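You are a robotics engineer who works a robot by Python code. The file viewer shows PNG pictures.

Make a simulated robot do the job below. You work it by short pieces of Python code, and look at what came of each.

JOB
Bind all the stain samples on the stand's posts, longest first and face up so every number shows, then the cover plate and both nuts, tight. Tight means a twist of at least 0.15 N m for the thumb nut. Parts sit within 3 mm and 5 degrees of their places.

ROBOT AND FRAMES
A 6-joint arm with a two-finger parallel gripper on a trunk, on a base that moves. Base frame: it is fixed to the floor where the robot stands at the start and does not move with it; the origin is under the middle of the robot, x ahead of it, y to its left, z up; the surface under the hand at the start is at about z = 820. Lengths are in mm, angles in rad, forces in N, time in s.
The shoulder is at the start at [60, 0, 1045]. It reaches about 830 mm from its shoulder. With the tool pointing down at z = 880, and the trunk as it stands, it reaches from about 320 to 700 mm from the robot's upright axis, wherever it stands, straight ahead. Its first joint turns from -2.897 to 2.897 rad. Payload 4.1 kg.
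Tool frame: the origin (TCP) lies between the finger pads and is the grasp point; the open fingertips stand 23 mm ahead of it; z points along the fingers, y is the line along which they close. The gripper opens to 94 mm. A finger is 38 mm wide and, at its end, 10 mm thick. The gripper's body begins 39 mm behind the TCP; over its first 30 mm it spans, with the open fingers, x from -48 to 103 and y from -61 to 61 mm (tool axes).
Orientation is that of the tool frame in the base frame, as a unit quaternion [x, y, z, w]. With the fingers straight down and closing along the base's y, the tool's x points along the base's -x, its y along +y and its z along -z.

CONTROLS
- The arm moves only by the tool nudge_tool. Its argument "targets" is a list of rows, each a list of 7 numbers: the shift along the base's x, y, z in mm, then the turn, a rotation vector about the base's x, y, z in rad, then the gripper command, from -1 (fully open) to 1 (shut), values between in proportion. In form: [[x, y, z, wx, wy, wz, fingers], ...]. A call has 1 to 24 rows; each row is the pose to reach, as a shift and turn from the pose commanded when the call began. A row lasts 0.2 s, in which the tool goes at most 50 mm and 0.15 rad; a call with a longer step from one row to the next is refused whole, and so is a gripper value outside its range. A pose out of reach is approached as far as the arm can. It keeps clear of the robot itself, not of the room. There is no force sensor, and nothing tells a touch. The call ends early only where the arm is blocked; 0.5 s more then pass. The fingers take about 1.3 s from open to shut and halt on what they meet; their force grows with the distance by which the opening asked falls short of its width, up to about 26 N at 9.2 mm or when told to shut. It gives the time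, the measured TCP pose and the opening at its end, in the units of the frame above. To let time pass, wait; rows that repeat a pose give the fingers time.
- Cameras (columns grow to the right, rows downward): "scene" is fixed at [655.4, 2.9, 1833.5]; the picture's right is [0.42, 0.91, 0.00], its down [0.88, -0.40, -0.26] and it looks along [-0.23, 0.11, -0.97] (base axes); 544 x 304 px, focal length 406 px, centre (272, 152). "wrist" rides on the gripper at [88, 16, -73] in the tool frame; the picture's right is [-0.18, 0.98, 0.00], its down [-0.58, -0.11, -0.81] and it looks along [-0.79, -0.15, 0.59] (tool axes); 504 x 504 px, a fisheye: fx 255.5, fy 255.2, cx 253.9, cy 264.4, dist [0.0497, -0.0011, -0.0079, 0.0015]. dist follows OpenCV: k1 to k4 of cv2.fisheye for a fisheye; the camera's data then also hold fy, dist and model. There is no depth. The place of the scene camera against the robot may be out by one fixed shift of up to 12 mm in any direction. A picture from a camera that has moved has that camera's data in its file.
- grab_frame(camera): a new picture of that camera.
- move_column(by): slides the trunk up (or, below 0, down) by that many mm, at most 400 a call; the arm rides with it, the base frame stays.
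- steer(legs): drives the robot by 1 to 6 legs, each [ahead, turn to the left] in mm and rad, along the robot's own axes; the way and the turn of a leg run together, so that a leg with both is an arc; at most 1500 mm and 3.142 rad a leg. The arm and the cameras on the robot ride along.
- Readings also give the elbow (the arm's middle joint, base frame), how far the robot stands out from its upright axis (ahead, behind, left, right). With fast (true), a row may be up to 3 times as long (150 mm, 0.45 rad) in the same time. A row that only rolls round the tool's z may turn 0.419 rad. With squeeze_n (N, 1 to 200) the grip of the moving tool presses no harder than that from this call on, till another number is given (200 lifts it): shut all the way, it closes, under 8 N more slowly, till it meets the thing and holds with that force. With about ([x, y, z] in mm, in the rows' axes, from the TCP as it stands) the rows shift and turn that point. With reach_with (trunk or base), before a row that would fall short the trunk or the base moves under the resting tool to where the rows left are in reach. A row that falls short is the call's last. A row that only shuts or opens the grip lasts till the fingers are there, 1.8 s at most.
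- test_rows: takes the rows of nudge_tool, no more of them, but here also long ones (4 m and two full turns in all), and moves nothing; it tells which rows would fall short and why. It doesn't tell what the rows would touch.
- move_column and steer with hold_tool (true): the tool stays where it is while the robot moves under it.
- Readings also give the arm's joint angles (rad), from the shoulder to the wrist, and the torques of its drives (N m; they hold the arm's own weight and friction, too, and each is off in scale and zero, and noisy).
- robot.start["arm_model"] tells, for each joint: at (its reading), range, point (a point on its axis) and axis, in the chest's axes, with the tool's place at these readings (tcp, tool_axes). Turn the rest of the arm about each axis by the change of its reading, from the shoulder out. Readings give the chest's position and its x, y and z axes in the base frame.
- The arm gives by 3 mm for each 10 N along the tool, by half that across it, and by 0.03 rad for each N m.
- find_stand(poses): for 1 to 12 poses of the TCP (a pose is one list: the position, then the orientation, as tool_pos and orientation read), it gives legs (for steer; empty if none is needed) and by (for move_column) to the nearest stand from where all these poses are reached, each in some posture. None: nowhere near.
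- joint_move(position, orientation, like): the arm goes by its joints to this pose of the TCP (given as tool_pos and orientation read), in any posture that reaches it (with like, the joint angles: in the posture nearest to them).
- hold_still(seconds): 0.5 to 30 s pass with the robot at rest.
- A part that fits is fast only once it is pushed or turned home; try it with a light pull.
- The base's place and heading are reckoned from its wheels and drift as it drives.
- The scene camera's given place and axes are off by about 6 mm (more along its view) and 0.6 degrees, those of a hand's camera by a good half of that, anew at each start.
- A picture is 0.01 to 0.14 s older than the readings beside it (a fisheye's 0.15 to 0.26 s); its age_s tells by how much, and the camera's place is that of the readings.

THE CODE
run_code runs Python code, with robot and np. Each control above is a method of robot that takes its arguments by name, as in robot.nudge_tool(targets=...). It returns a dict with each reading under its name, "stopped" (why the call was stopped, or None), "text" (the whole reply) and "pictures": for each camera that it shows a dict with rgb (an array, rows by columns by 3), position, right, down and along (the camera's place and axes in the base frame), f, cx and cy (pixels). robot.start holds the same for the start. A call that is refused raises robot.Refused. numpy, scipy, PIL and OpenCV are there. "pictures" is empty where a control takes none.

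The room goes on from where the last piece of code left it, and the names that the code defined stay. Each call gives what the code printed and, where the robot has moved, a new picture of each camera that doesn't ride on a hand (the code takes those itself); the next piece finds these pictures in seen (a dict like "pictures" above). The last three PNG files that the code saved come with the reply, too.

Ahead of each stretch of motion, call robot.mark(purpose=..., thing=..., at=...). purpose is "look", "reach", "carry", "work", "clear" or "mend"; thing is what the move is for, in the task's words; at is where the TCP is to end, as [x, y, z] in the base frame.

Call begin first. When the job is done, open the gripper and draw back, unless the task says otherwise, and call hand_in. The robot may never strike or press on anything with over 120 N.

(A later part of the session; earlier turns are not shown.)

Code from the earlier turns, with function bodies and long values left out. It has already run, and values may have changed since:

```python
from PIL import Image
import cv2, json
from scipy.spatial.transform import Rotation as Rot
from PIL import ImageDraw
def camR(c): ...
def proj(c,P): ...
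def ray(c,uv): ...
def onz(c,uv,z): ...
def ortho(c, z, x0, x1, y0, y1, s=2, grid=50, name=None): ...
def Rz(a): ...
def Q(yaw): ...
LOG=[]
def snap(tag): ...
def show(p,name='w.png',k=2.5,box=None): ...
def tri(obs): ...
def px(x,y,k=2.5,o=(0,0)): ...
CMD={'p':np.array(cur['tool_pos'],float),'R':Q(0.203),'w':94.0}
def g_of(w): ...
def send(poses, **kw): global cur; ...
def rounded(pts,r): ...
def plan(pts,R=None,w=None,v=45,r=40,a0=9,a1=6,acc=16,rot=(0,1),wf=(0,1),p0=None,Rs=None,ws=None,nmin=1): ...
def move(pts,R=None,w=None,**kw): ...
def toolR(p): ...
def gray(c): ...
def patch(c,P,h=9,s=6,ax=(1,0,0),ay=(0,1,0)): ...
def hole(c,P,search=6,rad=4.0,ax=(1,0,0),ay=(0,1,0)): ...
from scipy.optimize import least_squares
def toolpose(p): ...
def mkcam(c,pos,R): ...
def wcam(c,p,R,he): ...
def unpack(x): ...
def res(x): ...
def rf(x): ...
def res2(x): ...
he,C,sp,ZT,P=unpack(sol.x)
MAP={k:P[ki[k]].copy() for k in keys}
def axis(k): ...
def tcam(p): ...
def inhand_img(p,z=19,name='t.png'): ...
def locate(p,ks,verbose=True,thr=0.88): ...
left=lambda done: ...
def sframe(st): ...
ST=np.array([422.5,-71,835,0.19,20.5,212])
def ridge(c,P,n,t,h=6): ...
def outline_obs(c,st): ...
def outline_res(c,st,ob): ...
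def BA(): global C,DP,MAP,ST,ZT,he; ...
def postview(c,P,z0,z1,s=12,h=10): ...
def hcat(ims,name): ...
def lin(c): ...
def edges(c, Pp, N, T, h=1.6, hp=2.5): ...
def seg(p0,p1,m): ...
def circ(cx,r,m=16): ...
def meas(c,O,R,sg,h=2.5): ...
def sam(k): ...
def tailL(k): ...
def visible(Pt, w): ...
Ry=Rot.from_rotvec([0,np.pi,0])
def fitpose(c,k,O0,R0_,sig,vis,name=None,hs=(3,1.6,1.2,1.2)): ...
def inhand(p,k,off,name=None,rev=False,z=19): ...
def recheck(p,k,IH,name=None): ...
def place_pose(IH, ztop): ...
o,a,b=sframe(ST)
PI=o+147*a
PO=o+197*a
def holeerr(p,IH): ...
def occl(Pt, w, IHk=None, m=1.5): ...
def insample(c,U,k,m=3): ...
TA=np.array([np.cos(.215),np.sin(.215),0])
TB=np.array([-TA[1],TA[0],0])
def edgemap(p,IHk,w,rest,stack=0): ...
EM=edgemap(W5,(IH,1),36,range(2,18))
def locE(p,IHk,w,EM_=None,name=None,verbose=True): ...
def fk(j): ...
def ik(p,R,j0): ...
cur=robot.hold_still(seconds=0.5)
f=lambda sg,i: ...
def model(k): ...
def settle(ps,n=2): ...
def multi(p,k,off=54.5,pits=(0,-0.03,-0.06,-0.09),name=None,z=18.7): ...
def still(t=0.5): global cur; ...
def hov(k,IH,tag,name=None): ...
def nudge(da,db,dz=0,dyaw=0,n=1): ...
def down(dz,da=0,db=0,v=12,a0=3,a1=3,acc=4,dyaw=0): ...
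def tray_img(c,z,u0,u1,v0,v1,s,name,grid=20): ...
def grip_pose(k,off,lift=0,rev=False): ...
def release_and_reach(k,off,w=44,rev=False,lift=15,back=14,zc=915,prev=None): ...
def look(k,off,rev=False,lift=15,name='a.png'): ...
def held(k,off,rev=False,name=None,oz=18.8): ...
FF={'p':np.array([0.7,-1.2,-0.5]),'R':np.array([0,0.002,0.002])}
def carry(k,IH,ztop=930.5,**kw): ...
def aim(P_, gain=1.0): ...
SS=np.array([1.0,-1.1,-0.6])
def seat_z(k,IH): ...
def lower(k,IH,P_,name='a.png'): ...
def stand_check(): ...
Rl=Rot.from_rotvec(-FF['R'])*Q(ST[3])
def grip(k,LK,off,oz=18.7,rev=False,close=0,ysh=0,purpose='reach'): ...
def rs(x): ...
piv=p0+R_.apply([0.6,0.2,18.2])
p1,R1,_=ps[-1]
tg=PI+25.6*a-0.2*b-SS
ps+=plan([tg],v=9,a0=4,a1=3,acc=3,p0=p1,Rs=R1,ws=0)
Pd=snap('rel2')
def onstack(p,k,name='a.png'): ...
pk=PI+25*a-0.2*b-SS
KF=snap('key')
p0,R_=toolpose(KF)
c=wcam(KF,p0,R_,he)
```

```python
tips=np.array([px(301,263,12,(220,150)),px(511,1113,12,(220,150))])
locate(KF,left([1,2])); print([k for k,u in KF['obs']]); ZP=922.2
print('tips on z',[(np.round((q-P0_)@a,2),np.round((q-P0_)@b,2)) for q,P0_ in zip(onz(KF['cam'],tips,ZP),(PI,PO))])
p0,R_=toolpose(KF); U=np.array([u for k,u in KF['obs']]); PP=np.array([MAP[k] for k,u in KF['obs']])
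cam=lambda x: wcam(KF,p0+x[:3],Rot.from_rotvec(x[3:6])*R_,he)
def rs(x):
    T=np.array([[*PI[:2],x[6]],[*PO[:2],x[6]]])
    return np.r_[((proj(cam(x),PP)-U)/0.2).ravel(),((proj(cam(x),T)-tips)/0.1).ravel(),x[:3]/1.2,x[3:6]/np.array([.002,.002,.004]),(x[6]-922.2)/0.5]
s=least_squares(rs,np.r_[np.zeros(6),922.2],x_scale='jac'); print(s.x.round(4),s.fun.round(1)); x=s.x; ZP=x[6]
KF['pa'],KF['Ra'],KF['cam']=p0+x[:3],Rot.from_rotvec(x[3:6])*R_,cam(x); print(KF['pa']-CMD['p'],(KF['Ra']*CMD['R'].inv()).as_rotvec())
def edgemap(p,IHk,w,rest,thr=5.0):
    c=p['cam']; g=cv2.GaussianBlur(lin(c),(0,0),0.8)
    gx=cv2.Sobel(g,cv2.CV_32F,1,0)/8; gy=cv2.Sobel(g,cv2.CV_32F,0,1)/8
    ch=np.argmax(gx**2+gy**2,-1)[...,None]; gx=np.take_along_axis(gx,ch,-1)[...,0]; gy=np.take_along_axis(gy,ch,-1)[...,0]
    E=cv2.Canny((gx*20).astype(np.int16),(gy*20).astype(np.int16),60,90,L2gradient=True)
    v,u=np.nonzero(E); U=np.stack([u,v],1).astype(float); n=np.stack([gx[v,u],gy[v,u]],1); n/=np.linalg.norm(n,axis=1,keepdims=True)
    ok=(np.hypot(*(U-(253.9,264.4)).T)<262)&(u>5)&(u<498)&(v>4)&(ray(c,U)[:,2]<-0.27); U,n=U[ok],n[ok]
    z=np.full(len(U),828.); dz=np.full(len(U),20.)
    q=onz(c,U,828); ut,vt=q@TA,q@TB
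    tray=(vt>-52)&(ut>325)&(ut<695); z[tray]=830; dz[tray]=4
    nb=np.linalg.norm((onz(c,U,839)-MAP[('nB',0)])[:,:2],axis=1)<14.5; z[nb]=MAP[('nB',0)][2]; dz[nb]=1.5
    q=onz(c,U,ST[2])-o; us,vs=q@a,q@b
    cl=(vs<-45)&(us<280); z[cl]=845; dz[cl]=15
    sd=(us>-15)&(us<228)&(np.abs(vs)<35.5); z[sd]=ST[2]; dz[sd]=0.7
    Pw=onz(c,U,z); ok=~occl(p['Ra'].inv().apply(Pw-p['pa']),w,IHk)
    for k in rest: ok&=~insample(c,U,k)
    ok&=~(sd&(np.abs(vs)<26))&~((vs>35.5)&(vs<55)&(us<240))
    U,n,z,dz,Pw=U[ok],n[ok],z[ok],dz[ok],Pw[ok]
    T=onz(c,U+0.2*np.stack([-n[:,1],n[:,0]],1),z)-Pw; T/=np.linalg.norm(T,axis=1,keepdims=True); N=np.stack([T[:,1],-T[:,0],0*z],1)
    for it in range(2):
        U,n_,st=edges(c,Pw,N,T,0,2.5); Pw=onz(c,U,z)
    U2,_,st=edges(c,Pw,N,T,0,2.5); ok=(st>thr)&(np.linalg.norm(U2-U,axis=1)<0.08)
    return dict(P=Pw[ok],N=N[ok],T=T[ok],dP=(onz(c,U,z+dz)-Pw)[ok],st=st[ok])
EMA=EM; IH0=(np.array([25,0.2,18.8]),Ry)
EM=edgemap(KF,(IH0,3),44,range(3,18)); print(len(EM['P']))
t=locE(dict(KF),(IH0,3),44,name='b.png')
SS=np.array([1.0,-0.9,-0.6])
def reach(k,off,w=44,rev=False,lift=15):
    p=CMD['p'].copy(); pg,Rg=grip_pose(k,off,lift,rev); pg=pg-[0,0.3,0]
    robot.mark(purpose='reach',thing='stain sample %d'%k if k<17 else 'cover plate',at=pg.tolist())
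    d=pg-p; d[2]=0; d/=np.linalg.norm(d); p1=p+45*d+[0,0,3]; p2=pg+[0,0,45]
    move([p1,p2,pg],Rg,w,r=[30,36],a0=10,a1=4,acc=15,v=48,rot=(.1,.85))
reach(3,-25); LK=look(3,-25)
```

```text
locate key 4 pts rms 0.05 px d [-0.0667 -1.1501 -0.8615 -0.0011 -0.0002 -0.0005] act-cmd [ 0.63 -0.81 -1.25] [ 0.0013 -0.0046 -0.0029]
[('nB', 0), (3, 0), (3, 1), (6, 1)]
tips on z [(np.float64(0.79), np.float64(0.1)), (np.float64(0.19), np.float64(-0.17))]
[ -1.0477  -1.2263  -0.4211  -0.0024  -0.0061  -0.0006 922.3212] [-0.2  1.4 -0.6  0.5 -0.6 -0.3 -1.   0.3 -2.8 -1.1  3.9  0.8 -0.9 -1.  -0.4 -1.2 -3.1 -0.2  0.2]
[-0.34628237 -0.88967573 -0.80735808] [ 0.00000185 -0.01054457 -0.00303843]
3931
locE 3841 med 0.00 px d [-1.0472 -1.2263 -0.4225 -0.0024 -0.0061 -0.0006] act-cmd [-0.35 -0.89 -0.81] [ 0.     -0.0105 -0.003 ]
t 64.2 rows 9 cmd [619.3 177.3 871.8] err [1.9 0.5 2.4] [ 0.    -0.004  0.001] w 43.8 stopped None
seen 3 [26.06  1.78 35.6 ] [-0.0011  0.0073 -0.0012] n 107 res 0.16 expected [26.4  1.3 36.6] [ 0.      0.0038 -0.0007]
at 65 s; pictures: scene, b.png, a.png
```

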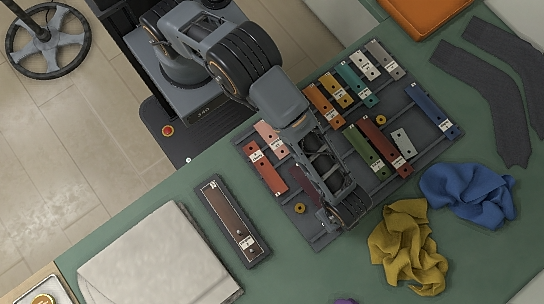

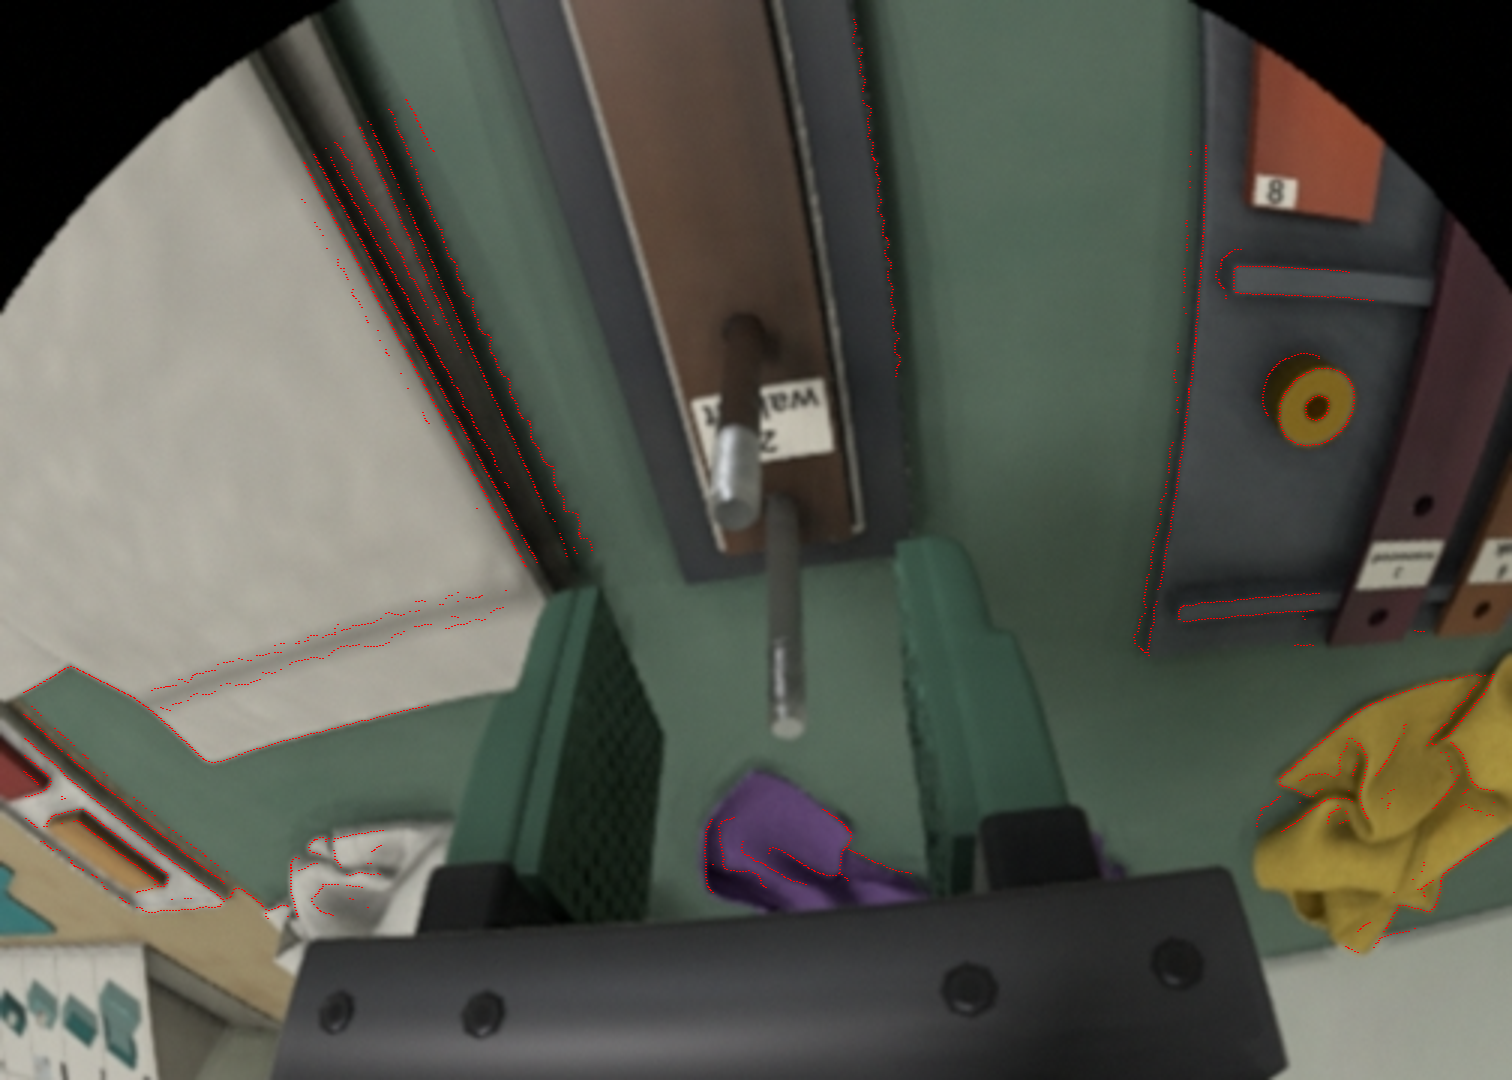

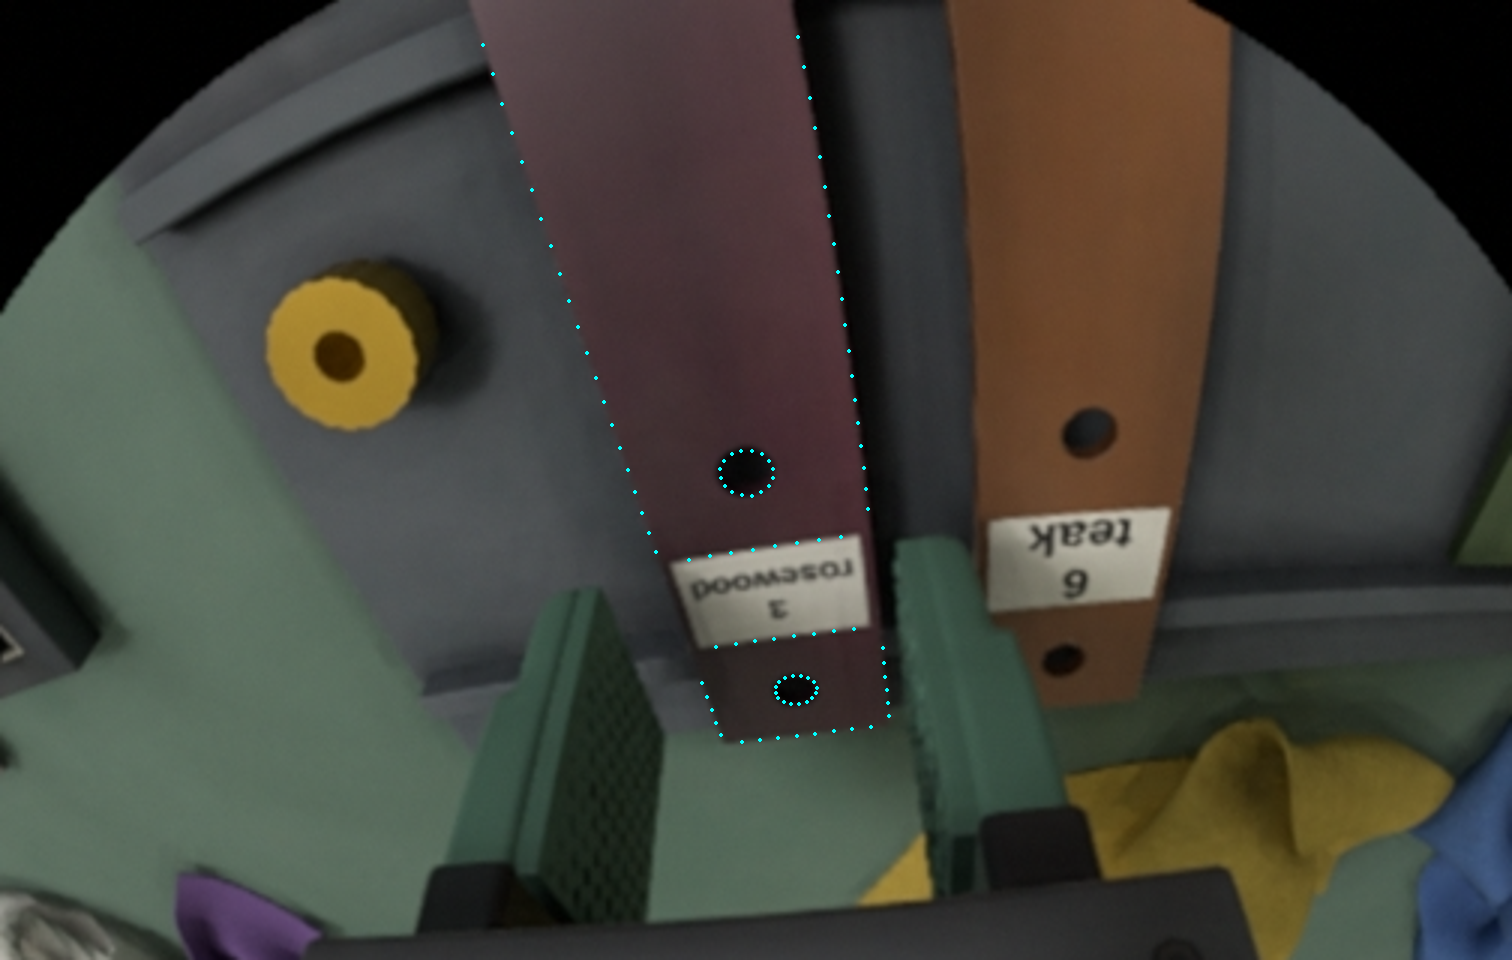

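```python
byt={}
for p in LOG: byt[p['tag']]=p
def crop(p,box,k): 
    im=(255*(p['rgb']/255.)**0.7).astype(np.uint8); return Image.fromarray(im).crop(box).resize(((box[2]-box[0])*k,(box[3]-box[1])*k),Image.BICUBIC)
hcat([crop(byt['grip2'],(225,215,280,295),12),crop(byt['rel2'],(220,270,260,310),12),crop(KF,(232,158,258,184),20)],'c.png')
for n in('preB2','grip2','rel2','key'):
    p=dict(byt[n]); locate(p,left([1,2]),thr=0.85); print([k for k,u in p['obs']])
```

```text
locate preB2 3 pts rms 0.03 px d [ 0.2664 -0.2374 -0.4015 -0.0008 -0.0001 -0.0007] act-cmd [ -34.62 -218.     58.96] [ 0.0365 -0.1882 -0.0294]
[('nB', 0), (3, 0), (3, 1)]
locate grip2 3 pts rms 0.02 px d [ 0.0374 -0.3118 -1.2528 -0.0015  0.0002  0.0011] act-cmd [ -30.76 -217.13   46.21] [ 0.0329 -0.1715 -0.0317]
[('nB', 0), (3, 0), (3, 1)]
locate rel2 2 pts rms 0.01 px d [-0.1474 -0.5333 -1.1874 -0.0009  0.      0.0001] act-cmd [ -27.17 -217.14   12.83] [ 0.0016 -0.0062 -0.0327]
[('nB', 0), (3, 1)]
locate key 4 pts rms 0.05 px d [-0.0667 -1.1501 -0.8615 -0.0011 -0.0002 -0.0005] act-cmd [ -29.03 -216.44   77.47] [ 0.0014 -0.0066 -0.0326]
[('nB', 0), (3, 0), (3, 1), (6, 1)]
at 65 s; pictures: c.png
```

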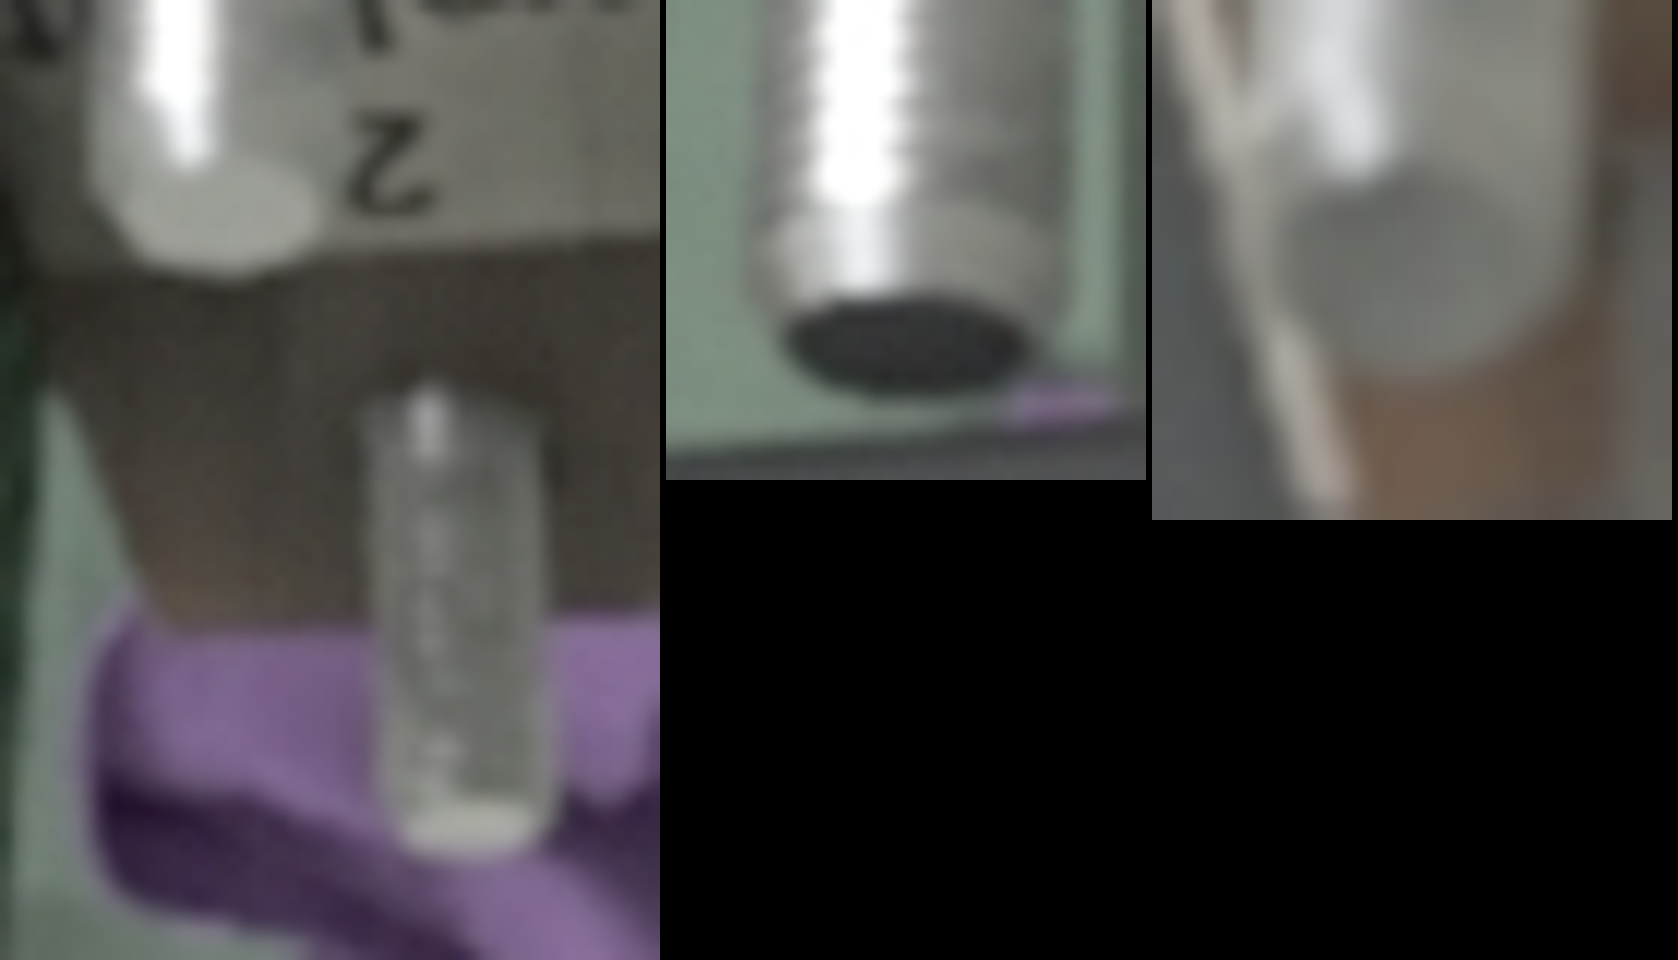

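```python
FR={}
for n in('preB2','grip2','rel2','key'): FR[n]=locate(dict(byt[n]),left([1,2]),False,0.85)
TI={'preB2':[px(360,675,10,(210,145)),px(540,1201,10,(210,145))],'grip2':[px(219,217,12,(225,215)),px(470,831,12,(225,215))],'rel2':[px(242,347,12,(220,270)),None],'key':[px(261,276,20,(232,158)),tips[1]]}
for i,P0_ in((0,PI),(1,PO)):
    T,r=tri([(FR[n]['cam'],TI[n][i]) for n in FR if TI[n][i] is not None]); print(((T-P0_)@a).round(2),((T-P0_)@b).round(2),T[2].round(2),r)
TPs={n:toolpose(FR[n]) for n in FR}
def camx(x,i,n): d=x[10+6*i:16+6*i]; return wcam(FR[n],TPs[n][0]+x[7:10]+d[:3],Rot.from_rotvec(d[3:])*TPs[n][1],he)
def rs(x):
    T=[np.array([PI[0],PI[1],x[2]])+x[0]*a+x[1]*b]; T.append(T[0]+x[4]*a+50*x[3]*b+[0,0,x[5]]); r=[[(x[4]-50)/0.05,x[5]/0.1,x[6],x[3]/0.003],x[7:10]/2]
    for i,n in enumerate(FR):
        c=camx(x,i,n); d=x[10+6*i:16+6*i]; r+=[d[:3]/0.5,d[3:]/0.0015]
        r+=[(proj(c,MAP[k])-u)/0.15 for k,u in FR[n]['obs']]+[(proj(c,T[j])-TI[n][j])/0.2 for j in(0,1) if TI[n][j] is not None]
    return np.concatenate(r)
s=least_squares(rs,np.r_[0,0,922,0,50,0,0,np.zeros(27)],x_scale='jac'); print(s.x[:10].round(3),np.sqrt(np.diag(np.linalg.inv(s.jac.T@s.jac)))[:4].round(3),np.std(s.fun)); print(s.x[10:].reshape(4,6).round(4)); print(s.fun.round(1))
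```

```text
0.73 -0.26 922.34 [array([ 0.41, -0.65]), array([ 0.76, -0.49]), array([-0.35,  1.08]), array([-0.78,  0.3 ])]
-0.98 -0.26 923.23 [array([ 0.39, -0.19]), array([0.08, 0.12]), array([-0.45,  0.07])]
[  1.215  -0.267 921.675  -0.002  49.992  -0.005  -0.      0.134  -0.434  -1.232] [0.385 0.287 0.388 0.002] 0.4848495917893843
[[ 0.3283  0.4711  0.0886  0.0011 -0.0006 -0.0007]
 [-0.0536  0.4339 -0.6027 -0.0001  0.0004  0.0001]
 [-0.2115 -0.0634 -0.0663 -0.0005  0.0002  0.0003]
 [-0.0549 -0.8688  0.5035 -0.0011 -0.0001  0.0004]]
[-0.2 -0.  -0.  -0.8  0.1 -0.2 -0.6  0.7  0.9  0.2  0.7 -0.4 -0.5  0.2  0.4 -0.2 -0.  -0.   0.2 -0.5 -0.1  0.8 -0.2 -0.1  0.9 -1.2 -0.1  0.3  0.  -0.3  0.4
  0.2 -0.3  0.2 -0.1  0.6  0.1 -0.7 -0.4 -0.4 -0.1 -0.1 -0.4  0.1  0.2  0.1 -0.2 -0.1  0.1  0.   0.1 -0.1 -1.7  1.  -0.7 -0.1  0.3  0.3 -0.3 -0.2 -0.5  0.3
 -0.  -0.6  0.5 -0.7 -0.3  0.6  0.8]
at 65 s; pictures: none, as the robot has not moved
```

```python
x=s.x; PI=PI+x[0]*a+x[1]*b; ZP=x[2]; YAW=ST[3]-0.001; PO=PI+50*a-0.05*b
d=x[10+18:16+18]; KF['pa']=TPs['key'][0]+x[7:10]+d[:3]; KF['Ra']=Rot.from_rotvec(d[3:])*TPs['key'][1]; KF['cam']=camx(x,3,'key')
EM=edgemap(KF,(IH0,3),44,range(3,18)); SS=np.array([0.9,-0.9,-0.8])
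def place_pose(IH,ztop):
    O,R=IH; ax=R.apply([1,0,0]); ay=np.array([0,1.,0])*np.sign(R.apply([0,1,0])[1]); ay-=ax*(ax@ay); ay/=np.linalg.norm(ay)
    Rs=Rot.from_matrix(np.stack([ax,ay,np.cross(ax,ay)],1))
    Rt=Rz(YAW)*Rs.inv(); return np.array([PI[0],PI[1],ztop])-Rt.apply(O),Rt
def carry(k,IH,ztop=929.5):
    pt,Rt=place_pose(IH,ztop); pt=pt-SS; Rt=Rot.from_rotvec(-FF['R'])*Rt; p=CMD['p'].copy()
    robot.mark(purpose='carry',thing='stain sample %d'%k if k<17 else 'cover plate',at=pt.tolist())
    ps=plan([(p[0],p[1],pt[2]+18),pt+[0,0,24],pt+[0,0,9]],Rt,r=[75,14],a0=8,a1=7,acc=13,v=48,rot=(.15,.85))
    ps+=[(pt+[0,0,z],Rt,0) for z in(5.5,3,1.2,0)]
    send(ps)
grip(3,LK,-25); assert 33.5<cur['gripper_width']<36
IH=held(3,-25,name='b.png')
carry(3,IH); P_=hov(3,IH,'h3','a.png'); IH2=recheck(P_,3,IH); print(holeerr(P_,IH2))
```

```text
t 66.6 rows 4 cmd [618.  178.7 854.7] err [ 0.3 -0.8  2.4] [ 0.003 -0.002 -0.003] w 34.8 stopped None
held 3 [24.    0.17 19.11] [-0.002   0.0042 -0.0023] n 96 res 0.16
t 69.8 rows 15 cmd [589.9 -38.8 949.5] err [1.2 0.2 1. ] [0.002 0.002 0.003] w 34.8 stopped None
locE 3765 med 0.10 px d [ 0.182  -1.418  -2.6144  0.0001  0.0011  0.0003] act-cmd [ 1.19 -1.64 -1.84] [0.0023 0.0033 0.0029]
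holes [[0.13, -0.75, 928.48], [0.13, -0.71, 928.43]] j [0.323, 0.529, 0.0, 1.674, 0.003, 0.935, -0.305] tq [-0.75, -15.9, 0.3, -7.41, 0.05, 0.09, 0.11]
recheck [ 0.61  0.45 -0.95] [0.0011 0.0103 0.0032] res 0.16
[[ -0.48  -0.3  929.43]
 [ -0.48  -0.42 928.87]]
at 70 s; pictures: scene, b.png, a.png
```

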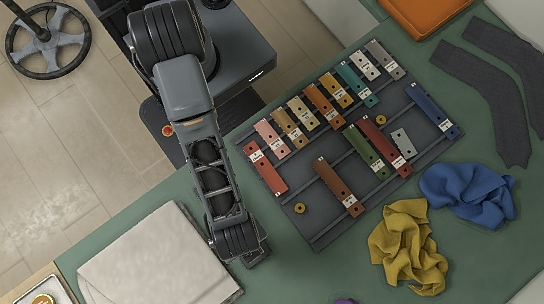

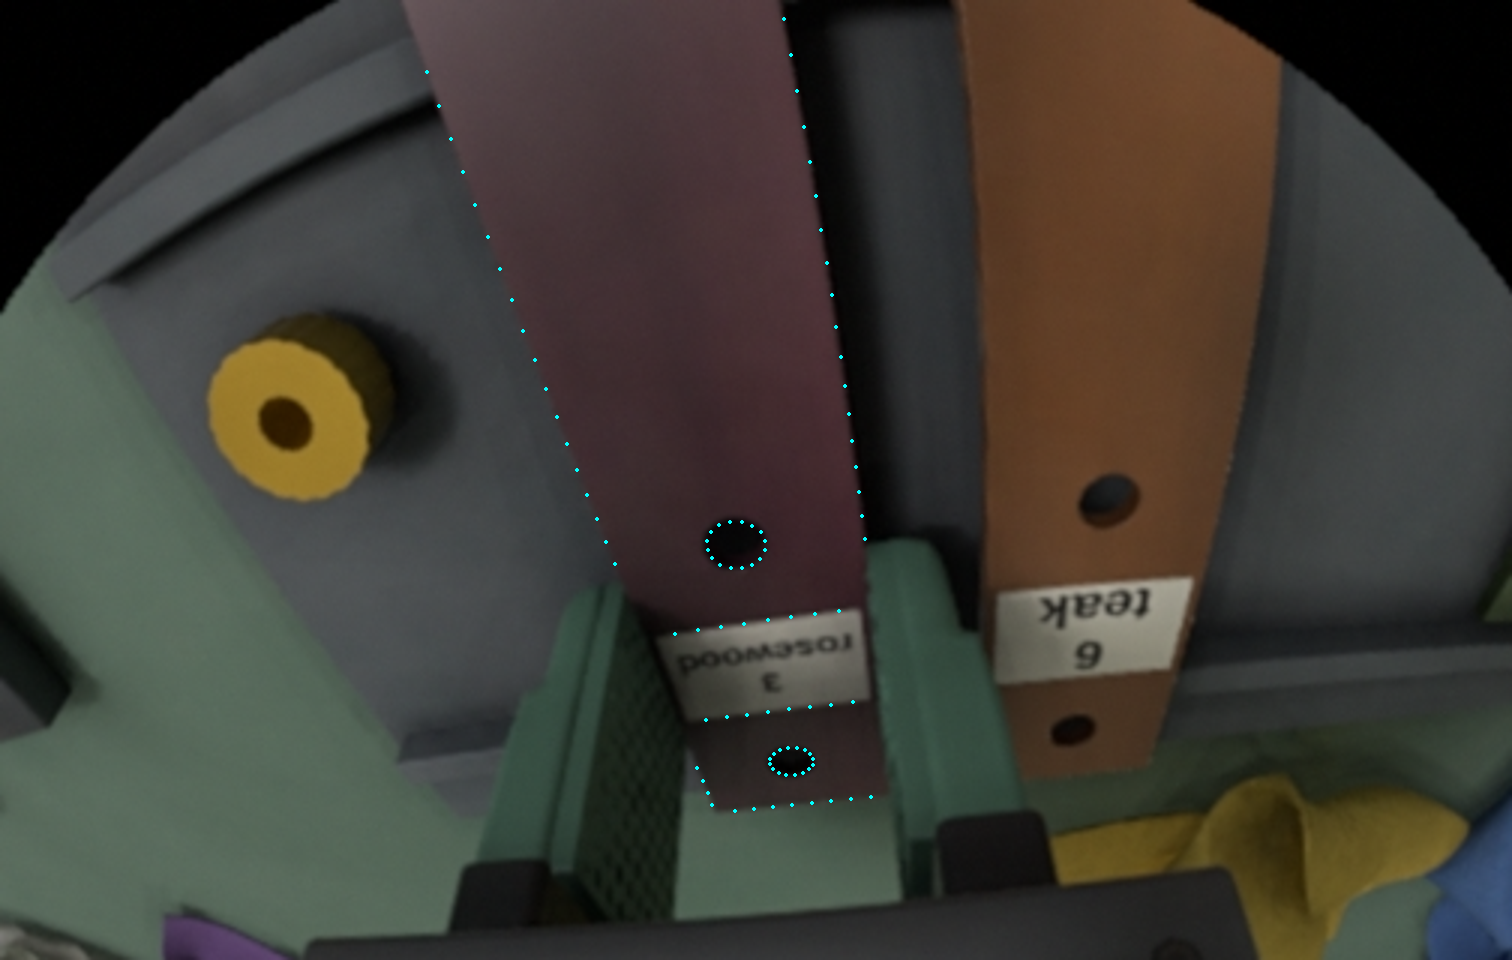

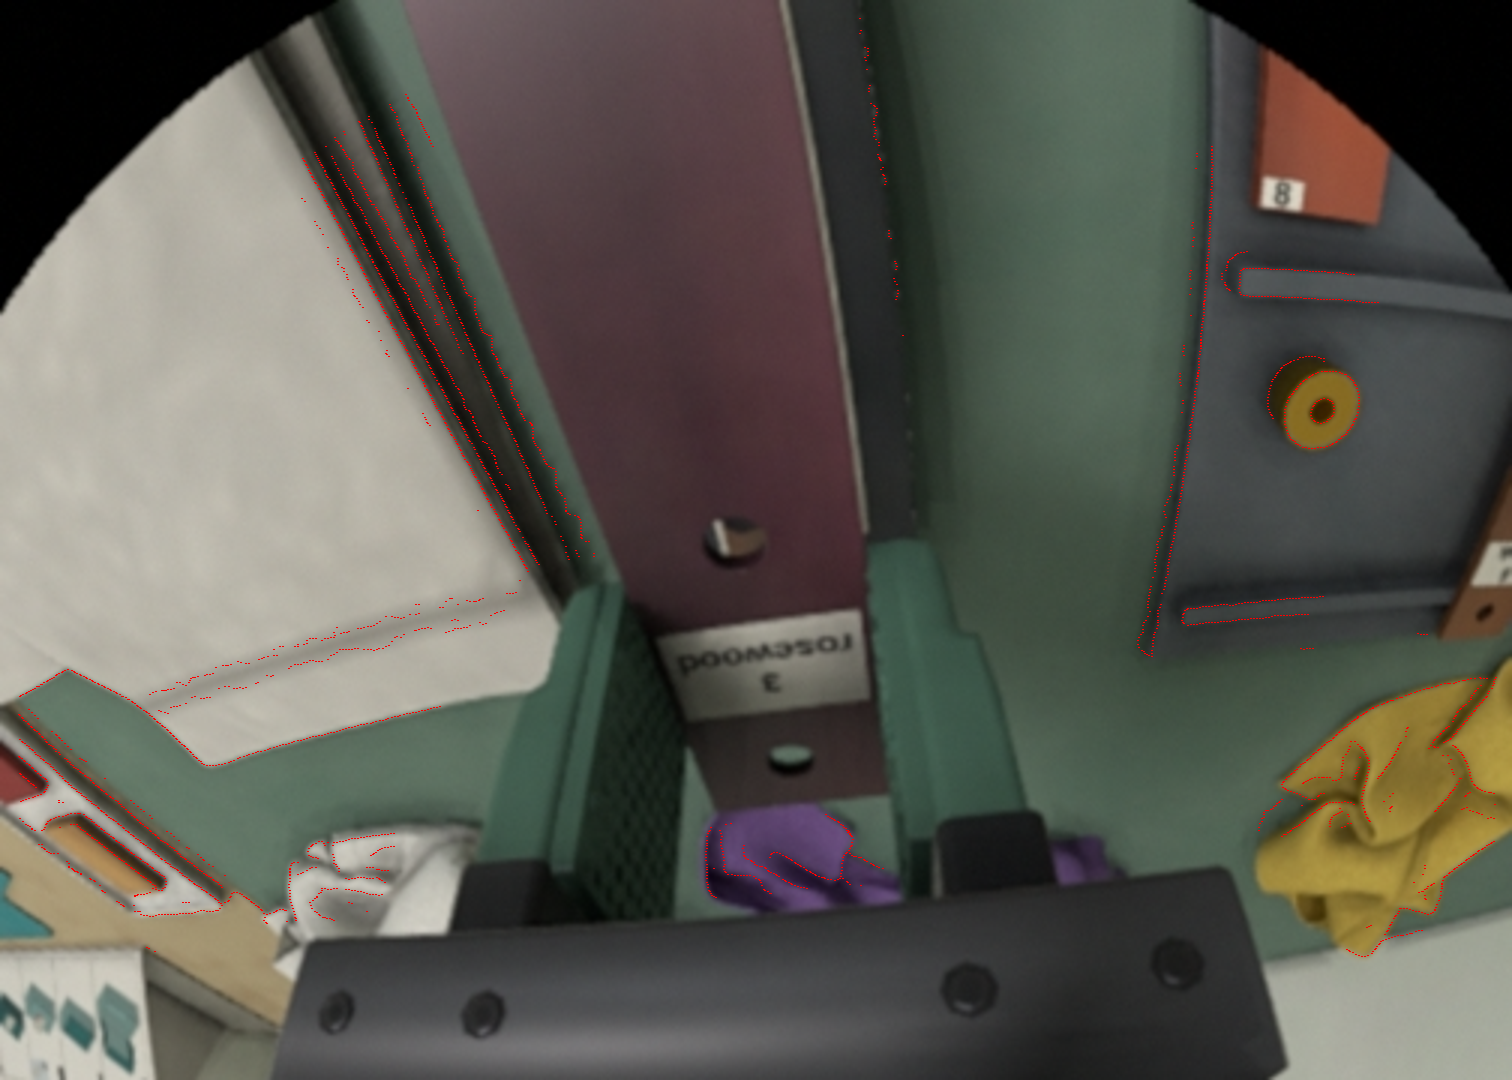

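```python
def enter(P_,dz=(1.5,3.5,6,9)):
    t=aim(P_); d=(t-CMD['p']); d[2]=0; p0=CMD['p'].copy(); print('corr',(d@a).round(2),(d@b).round(2))
    return [(p0+d+[0,0,-z],CMD['R'],0) for z in dz]
send(enter(P_)); P2=hov(3,IH,'in3'); show(P2,'a.png',8,(200,150,310,280))
```

```text
corr 0.02 -0.05
t 71.6 rows 4 cmd [589.9 -38.8 940.5] err [ 0.6 -0.1 -0.6] [0.002 0.002 0.003] w 34.8 stopped None
locE 3534 med 0.23 px d [ 0.0967 -0.2348 -0.99   -0.0011  0.0034  0.0002] act-cmd [ 0.7  -0.22 -1.09] [0.0014 0.0053 0.003 ]
holes [[-0.11, 0.67, 920.28], [-0.11, 0.72, 920.13]] j [0.321, 0.541, 0.0, 1.682, 0.003, 0.915, -0.302] tq [-1.03, -16.23, 0.12, -7.49, 0.06, 0.06, 0.07]
at 72 s; pictures: scene, a.png
```

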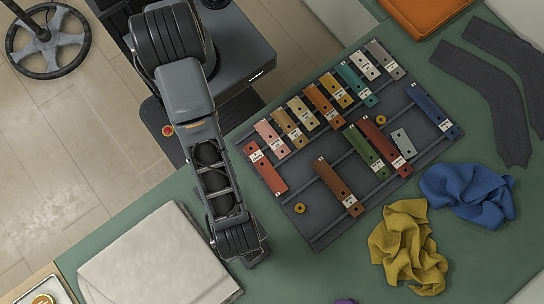

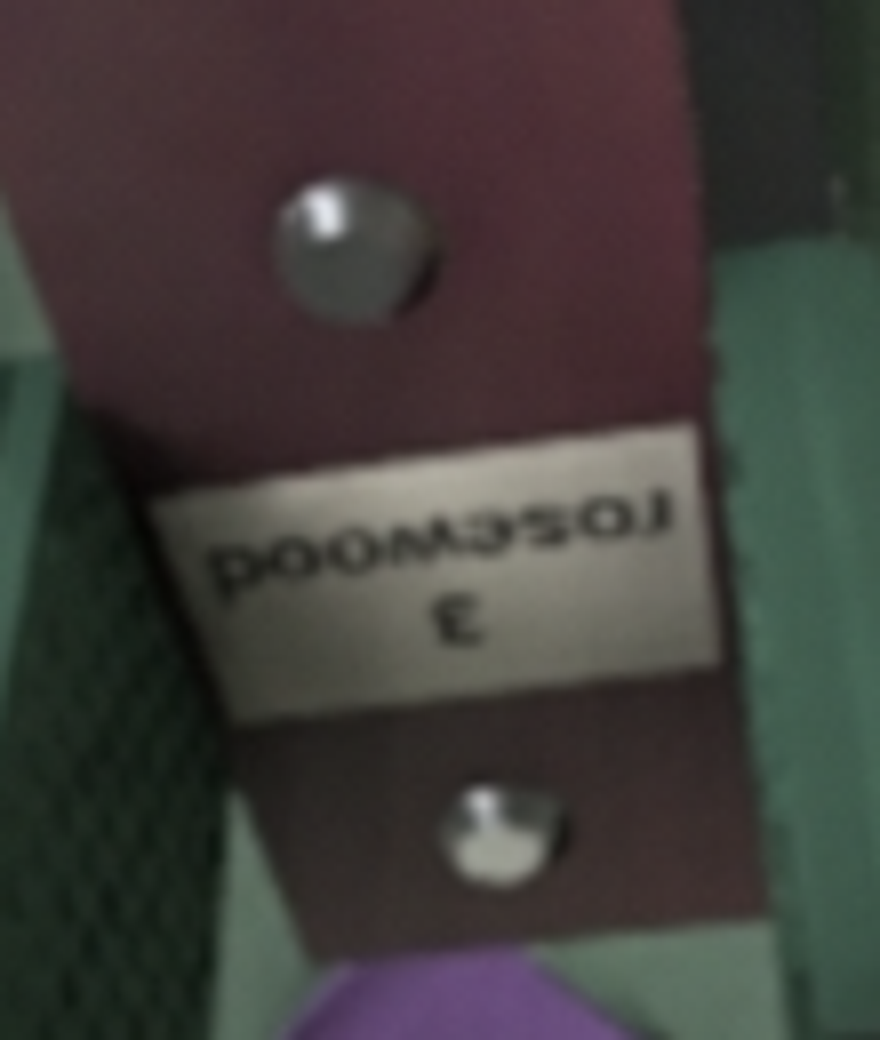

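```python
def labelfit(p,O,R,dz0,name=None):
    c=tcam(p); S_=[seg((14.7,7),(14.7,15),6),seg((35.5,7),(35.5,15),6),seg((17,16.3),(33,16.3),6),seg((14.7,-15),(14.7,-10),4)]
    Pp,N,T=[np.concatenate(v) for v in zip(*S_)]; best=None
    for dz in np.arange(-1,max(dz0,1)+3,0.5):
        Pw=O+[0,0,dz]+R.apply(Pp); U,n,st=edges(c,Pw,R.apply(N),R.apply(T),0,2.2); e=np.abs(((proj(c,Pw)-U)*n).sum(1)); sc=(st*np.exp(-e**2/1.0))[:12].sum()
        if best is None or sc>best[0]: best=(sc,dz,Pw)
    if name:
        I=Image.fromarray(p['rgb'][:320]).resize((1512,960),Image.BICUBIC); d=ImageDraw.Draw(I)
        for u in (proj(c,best[2])+.5)*3: d.ellipse([u[0]-1.5,u[1]-1.5,u[0]+1.5,u[1]+1.5],fill='cyan')
        I.save(name)
    return best[1]
def slide(k,IH,pre=[],P_=None):
    z=max(seat_z(k,IH),886.5); p0=pre[-1][0] if pre else CMD['p'].copy(); tg=p0.copy(); tg[2]=z
    if P_ is not None: tg[:2]=aim(P_)[:2]
    robot.mark(purpose='carry',thing='stain sample %d'%k if k<17 else 'cover plate',at=tg.tolist())
    send(pre+plan([tg],v=10,a0=5,a1=3,acc=3,p0=p0))
    p=snap('low%d'%k); slip=labelfit(p,IH[0]-[0,0,6],IH[1],8)-6; ez=cur['tool_pos'][2]-z; print('slip in fingers',slip,'z err',round(ez,1),cur['joint torques'])
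    return abs(slip)<1.6 and ez<2.5
def letgo(k,IH,w=44,name='a.png'):
    robot.mark(purpose='clear',thing='stain sample %d'%k if k<17 else 'cover plate',at=CMD['p'].tolist())
    send([(CMD['p'].copy(),CMD['R'],w)]); still(); p=snap('rel%d'%k)
    want=CMD['p'][2]+SS[2]-IH[0][2]-(ST[2]+4*k); dz=labelfit(p,IH[0],IH[1],want,name); print('settled by',dz,'expected',round(want,1)); return abs(dz-want)<2
ok=slide(3,IH,P_=P2)
if ok: ok=letgo(3,IH)
print(ok)
```

```text
t 73.9 rows 8 cmd [589.9 -38.8 886.5] err [0.8 1.  0.1] [0.001 0.004 0.003] w 34.8 stopped None
slip in fingers 0.0 z err 0.1 [-0.86, -16.6, 0.32, -8.31, 0.15, -0.37, 0.1]
t 74.7 rows 1 cmd [589.9 -38.8 886.5] err [ 2.1 -0.4  0.3] [-0.     0.     0.003] w 44.0 stopped None
settled by 21.0 expected 18.5
False
at 75 s; pictures: scene, a.png
```

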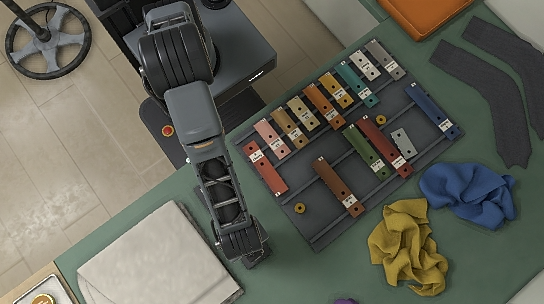

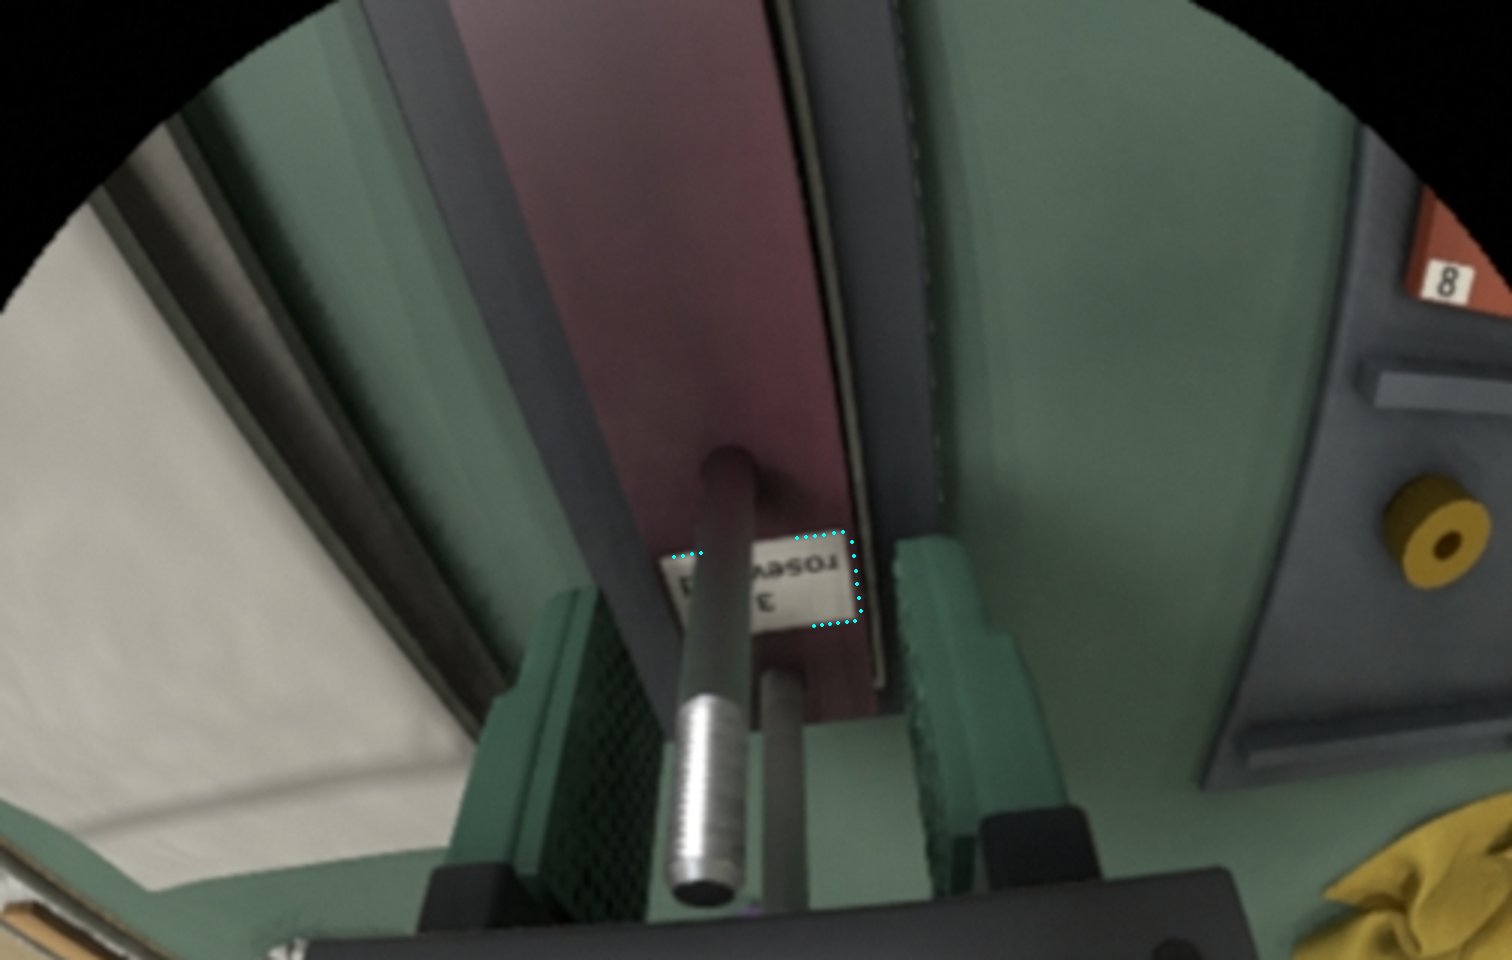

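```python
def letgo(k,IH,w=44,name='a.png'):
    robot.mark(purpose='clear',thing='stain sample %d'%k if k<17 else 'cover plate',at=CMD['p'].tolist())
    send([(CMD['p'].copy(),CMD['R'],w)]); still(); p=snap('rel%d'%k)
    want=CMD['p'][2]+SS[2]-IH[0][2]-(ST[2]+4*k); dz=labelfit(p,IH[0],IH[1],want+1,name); print('settled by',dz,'expected',round(want,1)); return dz>want-2
def reach(k,off,w=44,rev=False,lift=14):
    p=CMD['p'].copy(); pg,Rg=grip_pose(k,off,lift,rev); pg=pg-[0.8,0.3,0]
    robot.mark(purpose='reach',thing='stain sample %d'%k if k<17 else 'cover plate',at=pg.tolist())
    p1=p.copy(); p1[2]=980; p2=pg+[0,0,55]
    up=1-min(0.6,(955-p[2])/(np.linalg.norm(p2-p1)+980-p[2]+55))
    move([p1,p2,pg],Rg,w,r=[28,42],a0=10,a1=4,acc=15,v=48,rot=(1-up,.88))
reach(4,-25); LK=look(4,-25)
```

```text
t 78.8 rows 15 cmd [572.7 388.8 870.8] err [ 0.5 -2.3  1.9] [-0.006 -0.003  0.001] w 44.0 stopped None
seen 4 [23.99  2.96 32.78] [-0.0049  0.0068  0.0015] n 109 res 0.17 expected [24.3  2.7 33.9] [-0.0056  0.0015  0.0007]
at 79 s; pictures: scene, a.png
```

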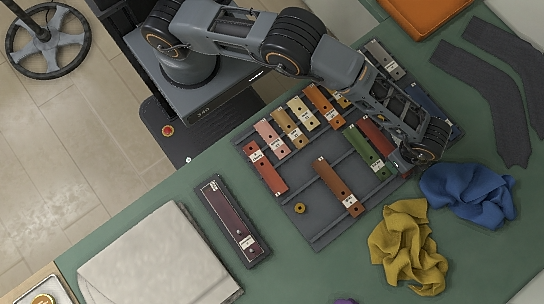

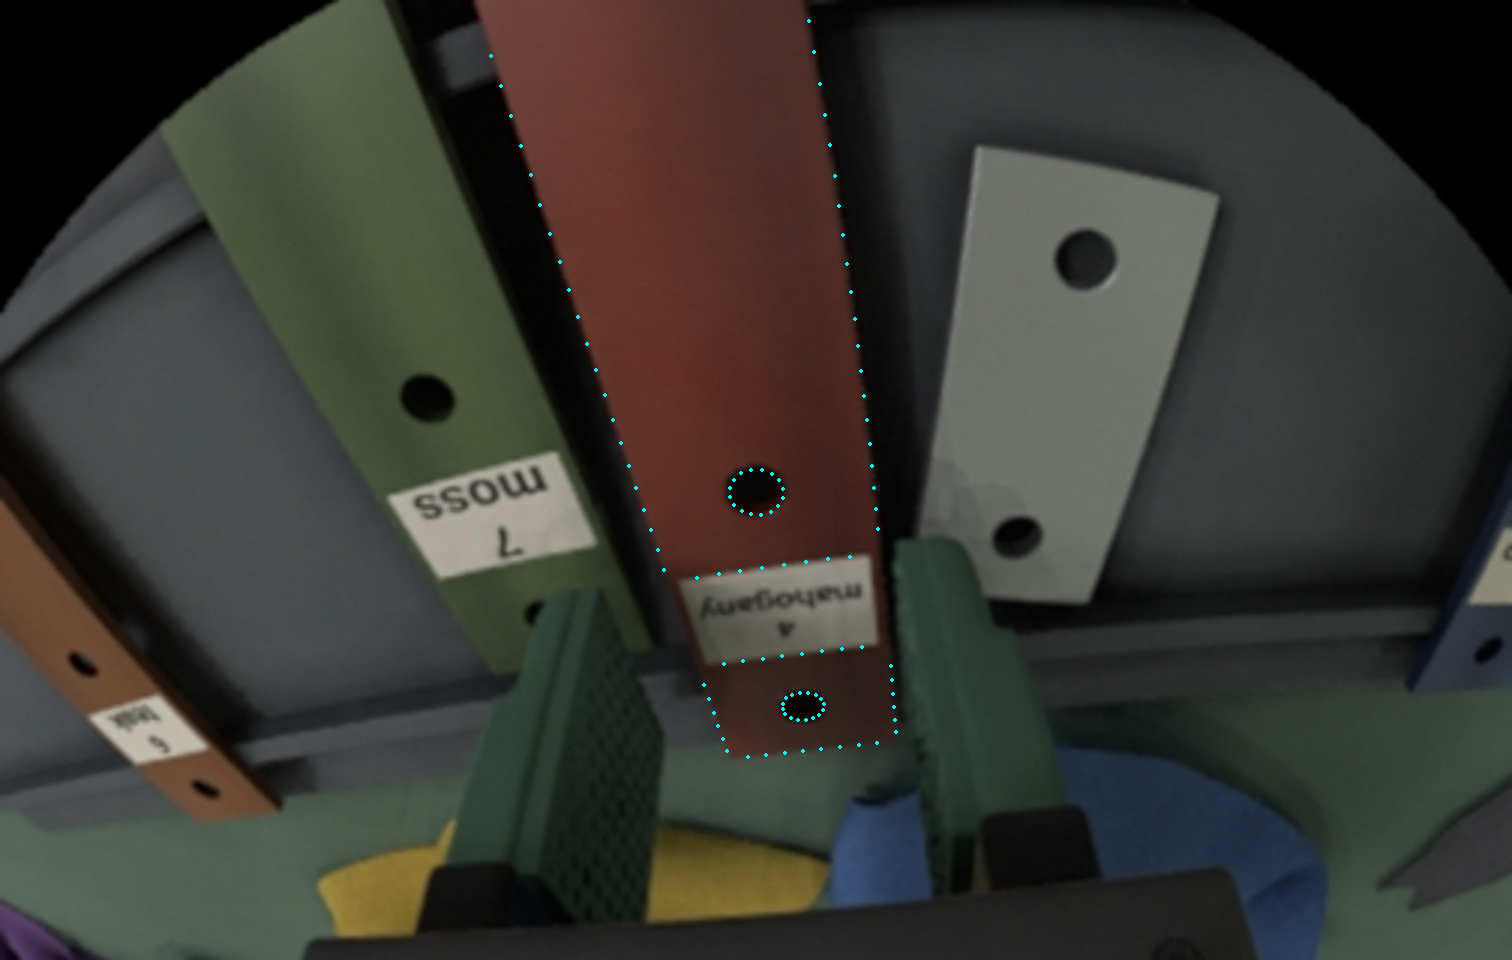

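```python
def grip(k,LK,off,oz=18.7,rev=False,close=0,lean=0,purpose='reach'):
    O,R,R_=LK; rv=(R*R_.inv()).as_rotvec(); rv[0]=0; rv[1]=0.7*(rv[1]-lean); dR=Rot.from_rotvec(rv)
    Od=np.array([0,0.2,oz])+Rot.from_rotvec([0,lean,0]).apply([off if rev else -off,0,0]); dp=O-dR.apply(Od)
    fade=0.5*(np.array([0.6,-0.3,0.3])-(toolpose(LOG[-1])[0]-CMD['p']))
    pg=CMD['p']+CMD['R'].apply(dp)-fade; Rg=CMD['R']*dR; h=CMD['p'][2]-pg[2]
    robot.mark(purpose=purpose,thing='stain sample %d'%k if k<17 else 'cover plate',at=pg.tolist())
    ps=[(pg+[0,0,h*f],Rg,CMD['w']) for f in(0.66,0.22,0)]
    send(ps+[(pg,Rg,close)])
def thread(k,IH,name='b.png'):
    P_=hov(k,IH,'h%d'%k,name); e=P_['e']; d=aim(P_)-CMD['p']; d[2]=0
    gap=e[:,2].min()-4-ZP; print('gap',round(gap,1))
    if np.abs(e[:,:2]).max()>1.1 or np.linalg.norm(d)>0.9:
        p0=CMD['p'].copy(); dz=np.array([0,0,-max(gap-2.6,0)]); 
        send([(p0+d*f+dz*g,CMD['R'],0) for f,g in((.7,.3),(1,.7),(1,1))]); P_=hov(k,IH,'h%db'%k,name); e=P_['e']
        if np.abs(e[:,:2]).max()>1.1: return False
    return slide(k,IH,pre=enter(P_))
grip(4,LK,-25); assert 33.5<cur['gripper_width']<36
IH=held(4,-25)
carry(4,IH); ok=thread(4,IH)
if ok: ok=letgo(4,IH)
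print(ok)
```

```text
t 81.2 rows 4 cmd [573.2 390.7 857. ] err [ 1.4 -0.4  1.3] [-0.002  0.001  0.003] w 35.0 stopped None
held 4 [25.83  0.17 19.41] [0.0011 0.001  0.0013] n 94 res 0.18
t 85.4 rows 19 cmd [591.7 -38.4 949.7] err [ 0.9 -0.3 -0.3] [ 0.    -0.003 -0.   ] w 35.0 stopped None
locE 3712 med 0.11 px d [ 0.5381 -0.833  -1.026   0.0004  0.002  -0.0006] act-cmd [ 1.34 -1.05 -2.02] [ 0.0017 -0.0007 -0.0019]
holes [[0.47, -0.11, 928.21], [0.47, -0.3, 928.35]] j [0.321, 0.534, 0.0, 1.665, 0.003, 0.937, -0.3] tq [-0.44, -16.01, 0.37, -7.52, 0.09, 0.04, 0.05]
gap 2.5
corr -0.06 -0.02
t 88.5 rows 12 cmd [591.7 -38.4 886.5] err [ 1.2 -0.1  0.2] [ 0.    -0.003 -0.   ] w 35.0 stopped None
slip in fingers -4.5 z err 0.2 [-0.87, -15.84, 0.24, -7.41, 0.1, 0.04, 0.18]
False
at 89 s; pictures: scene, b.png
```

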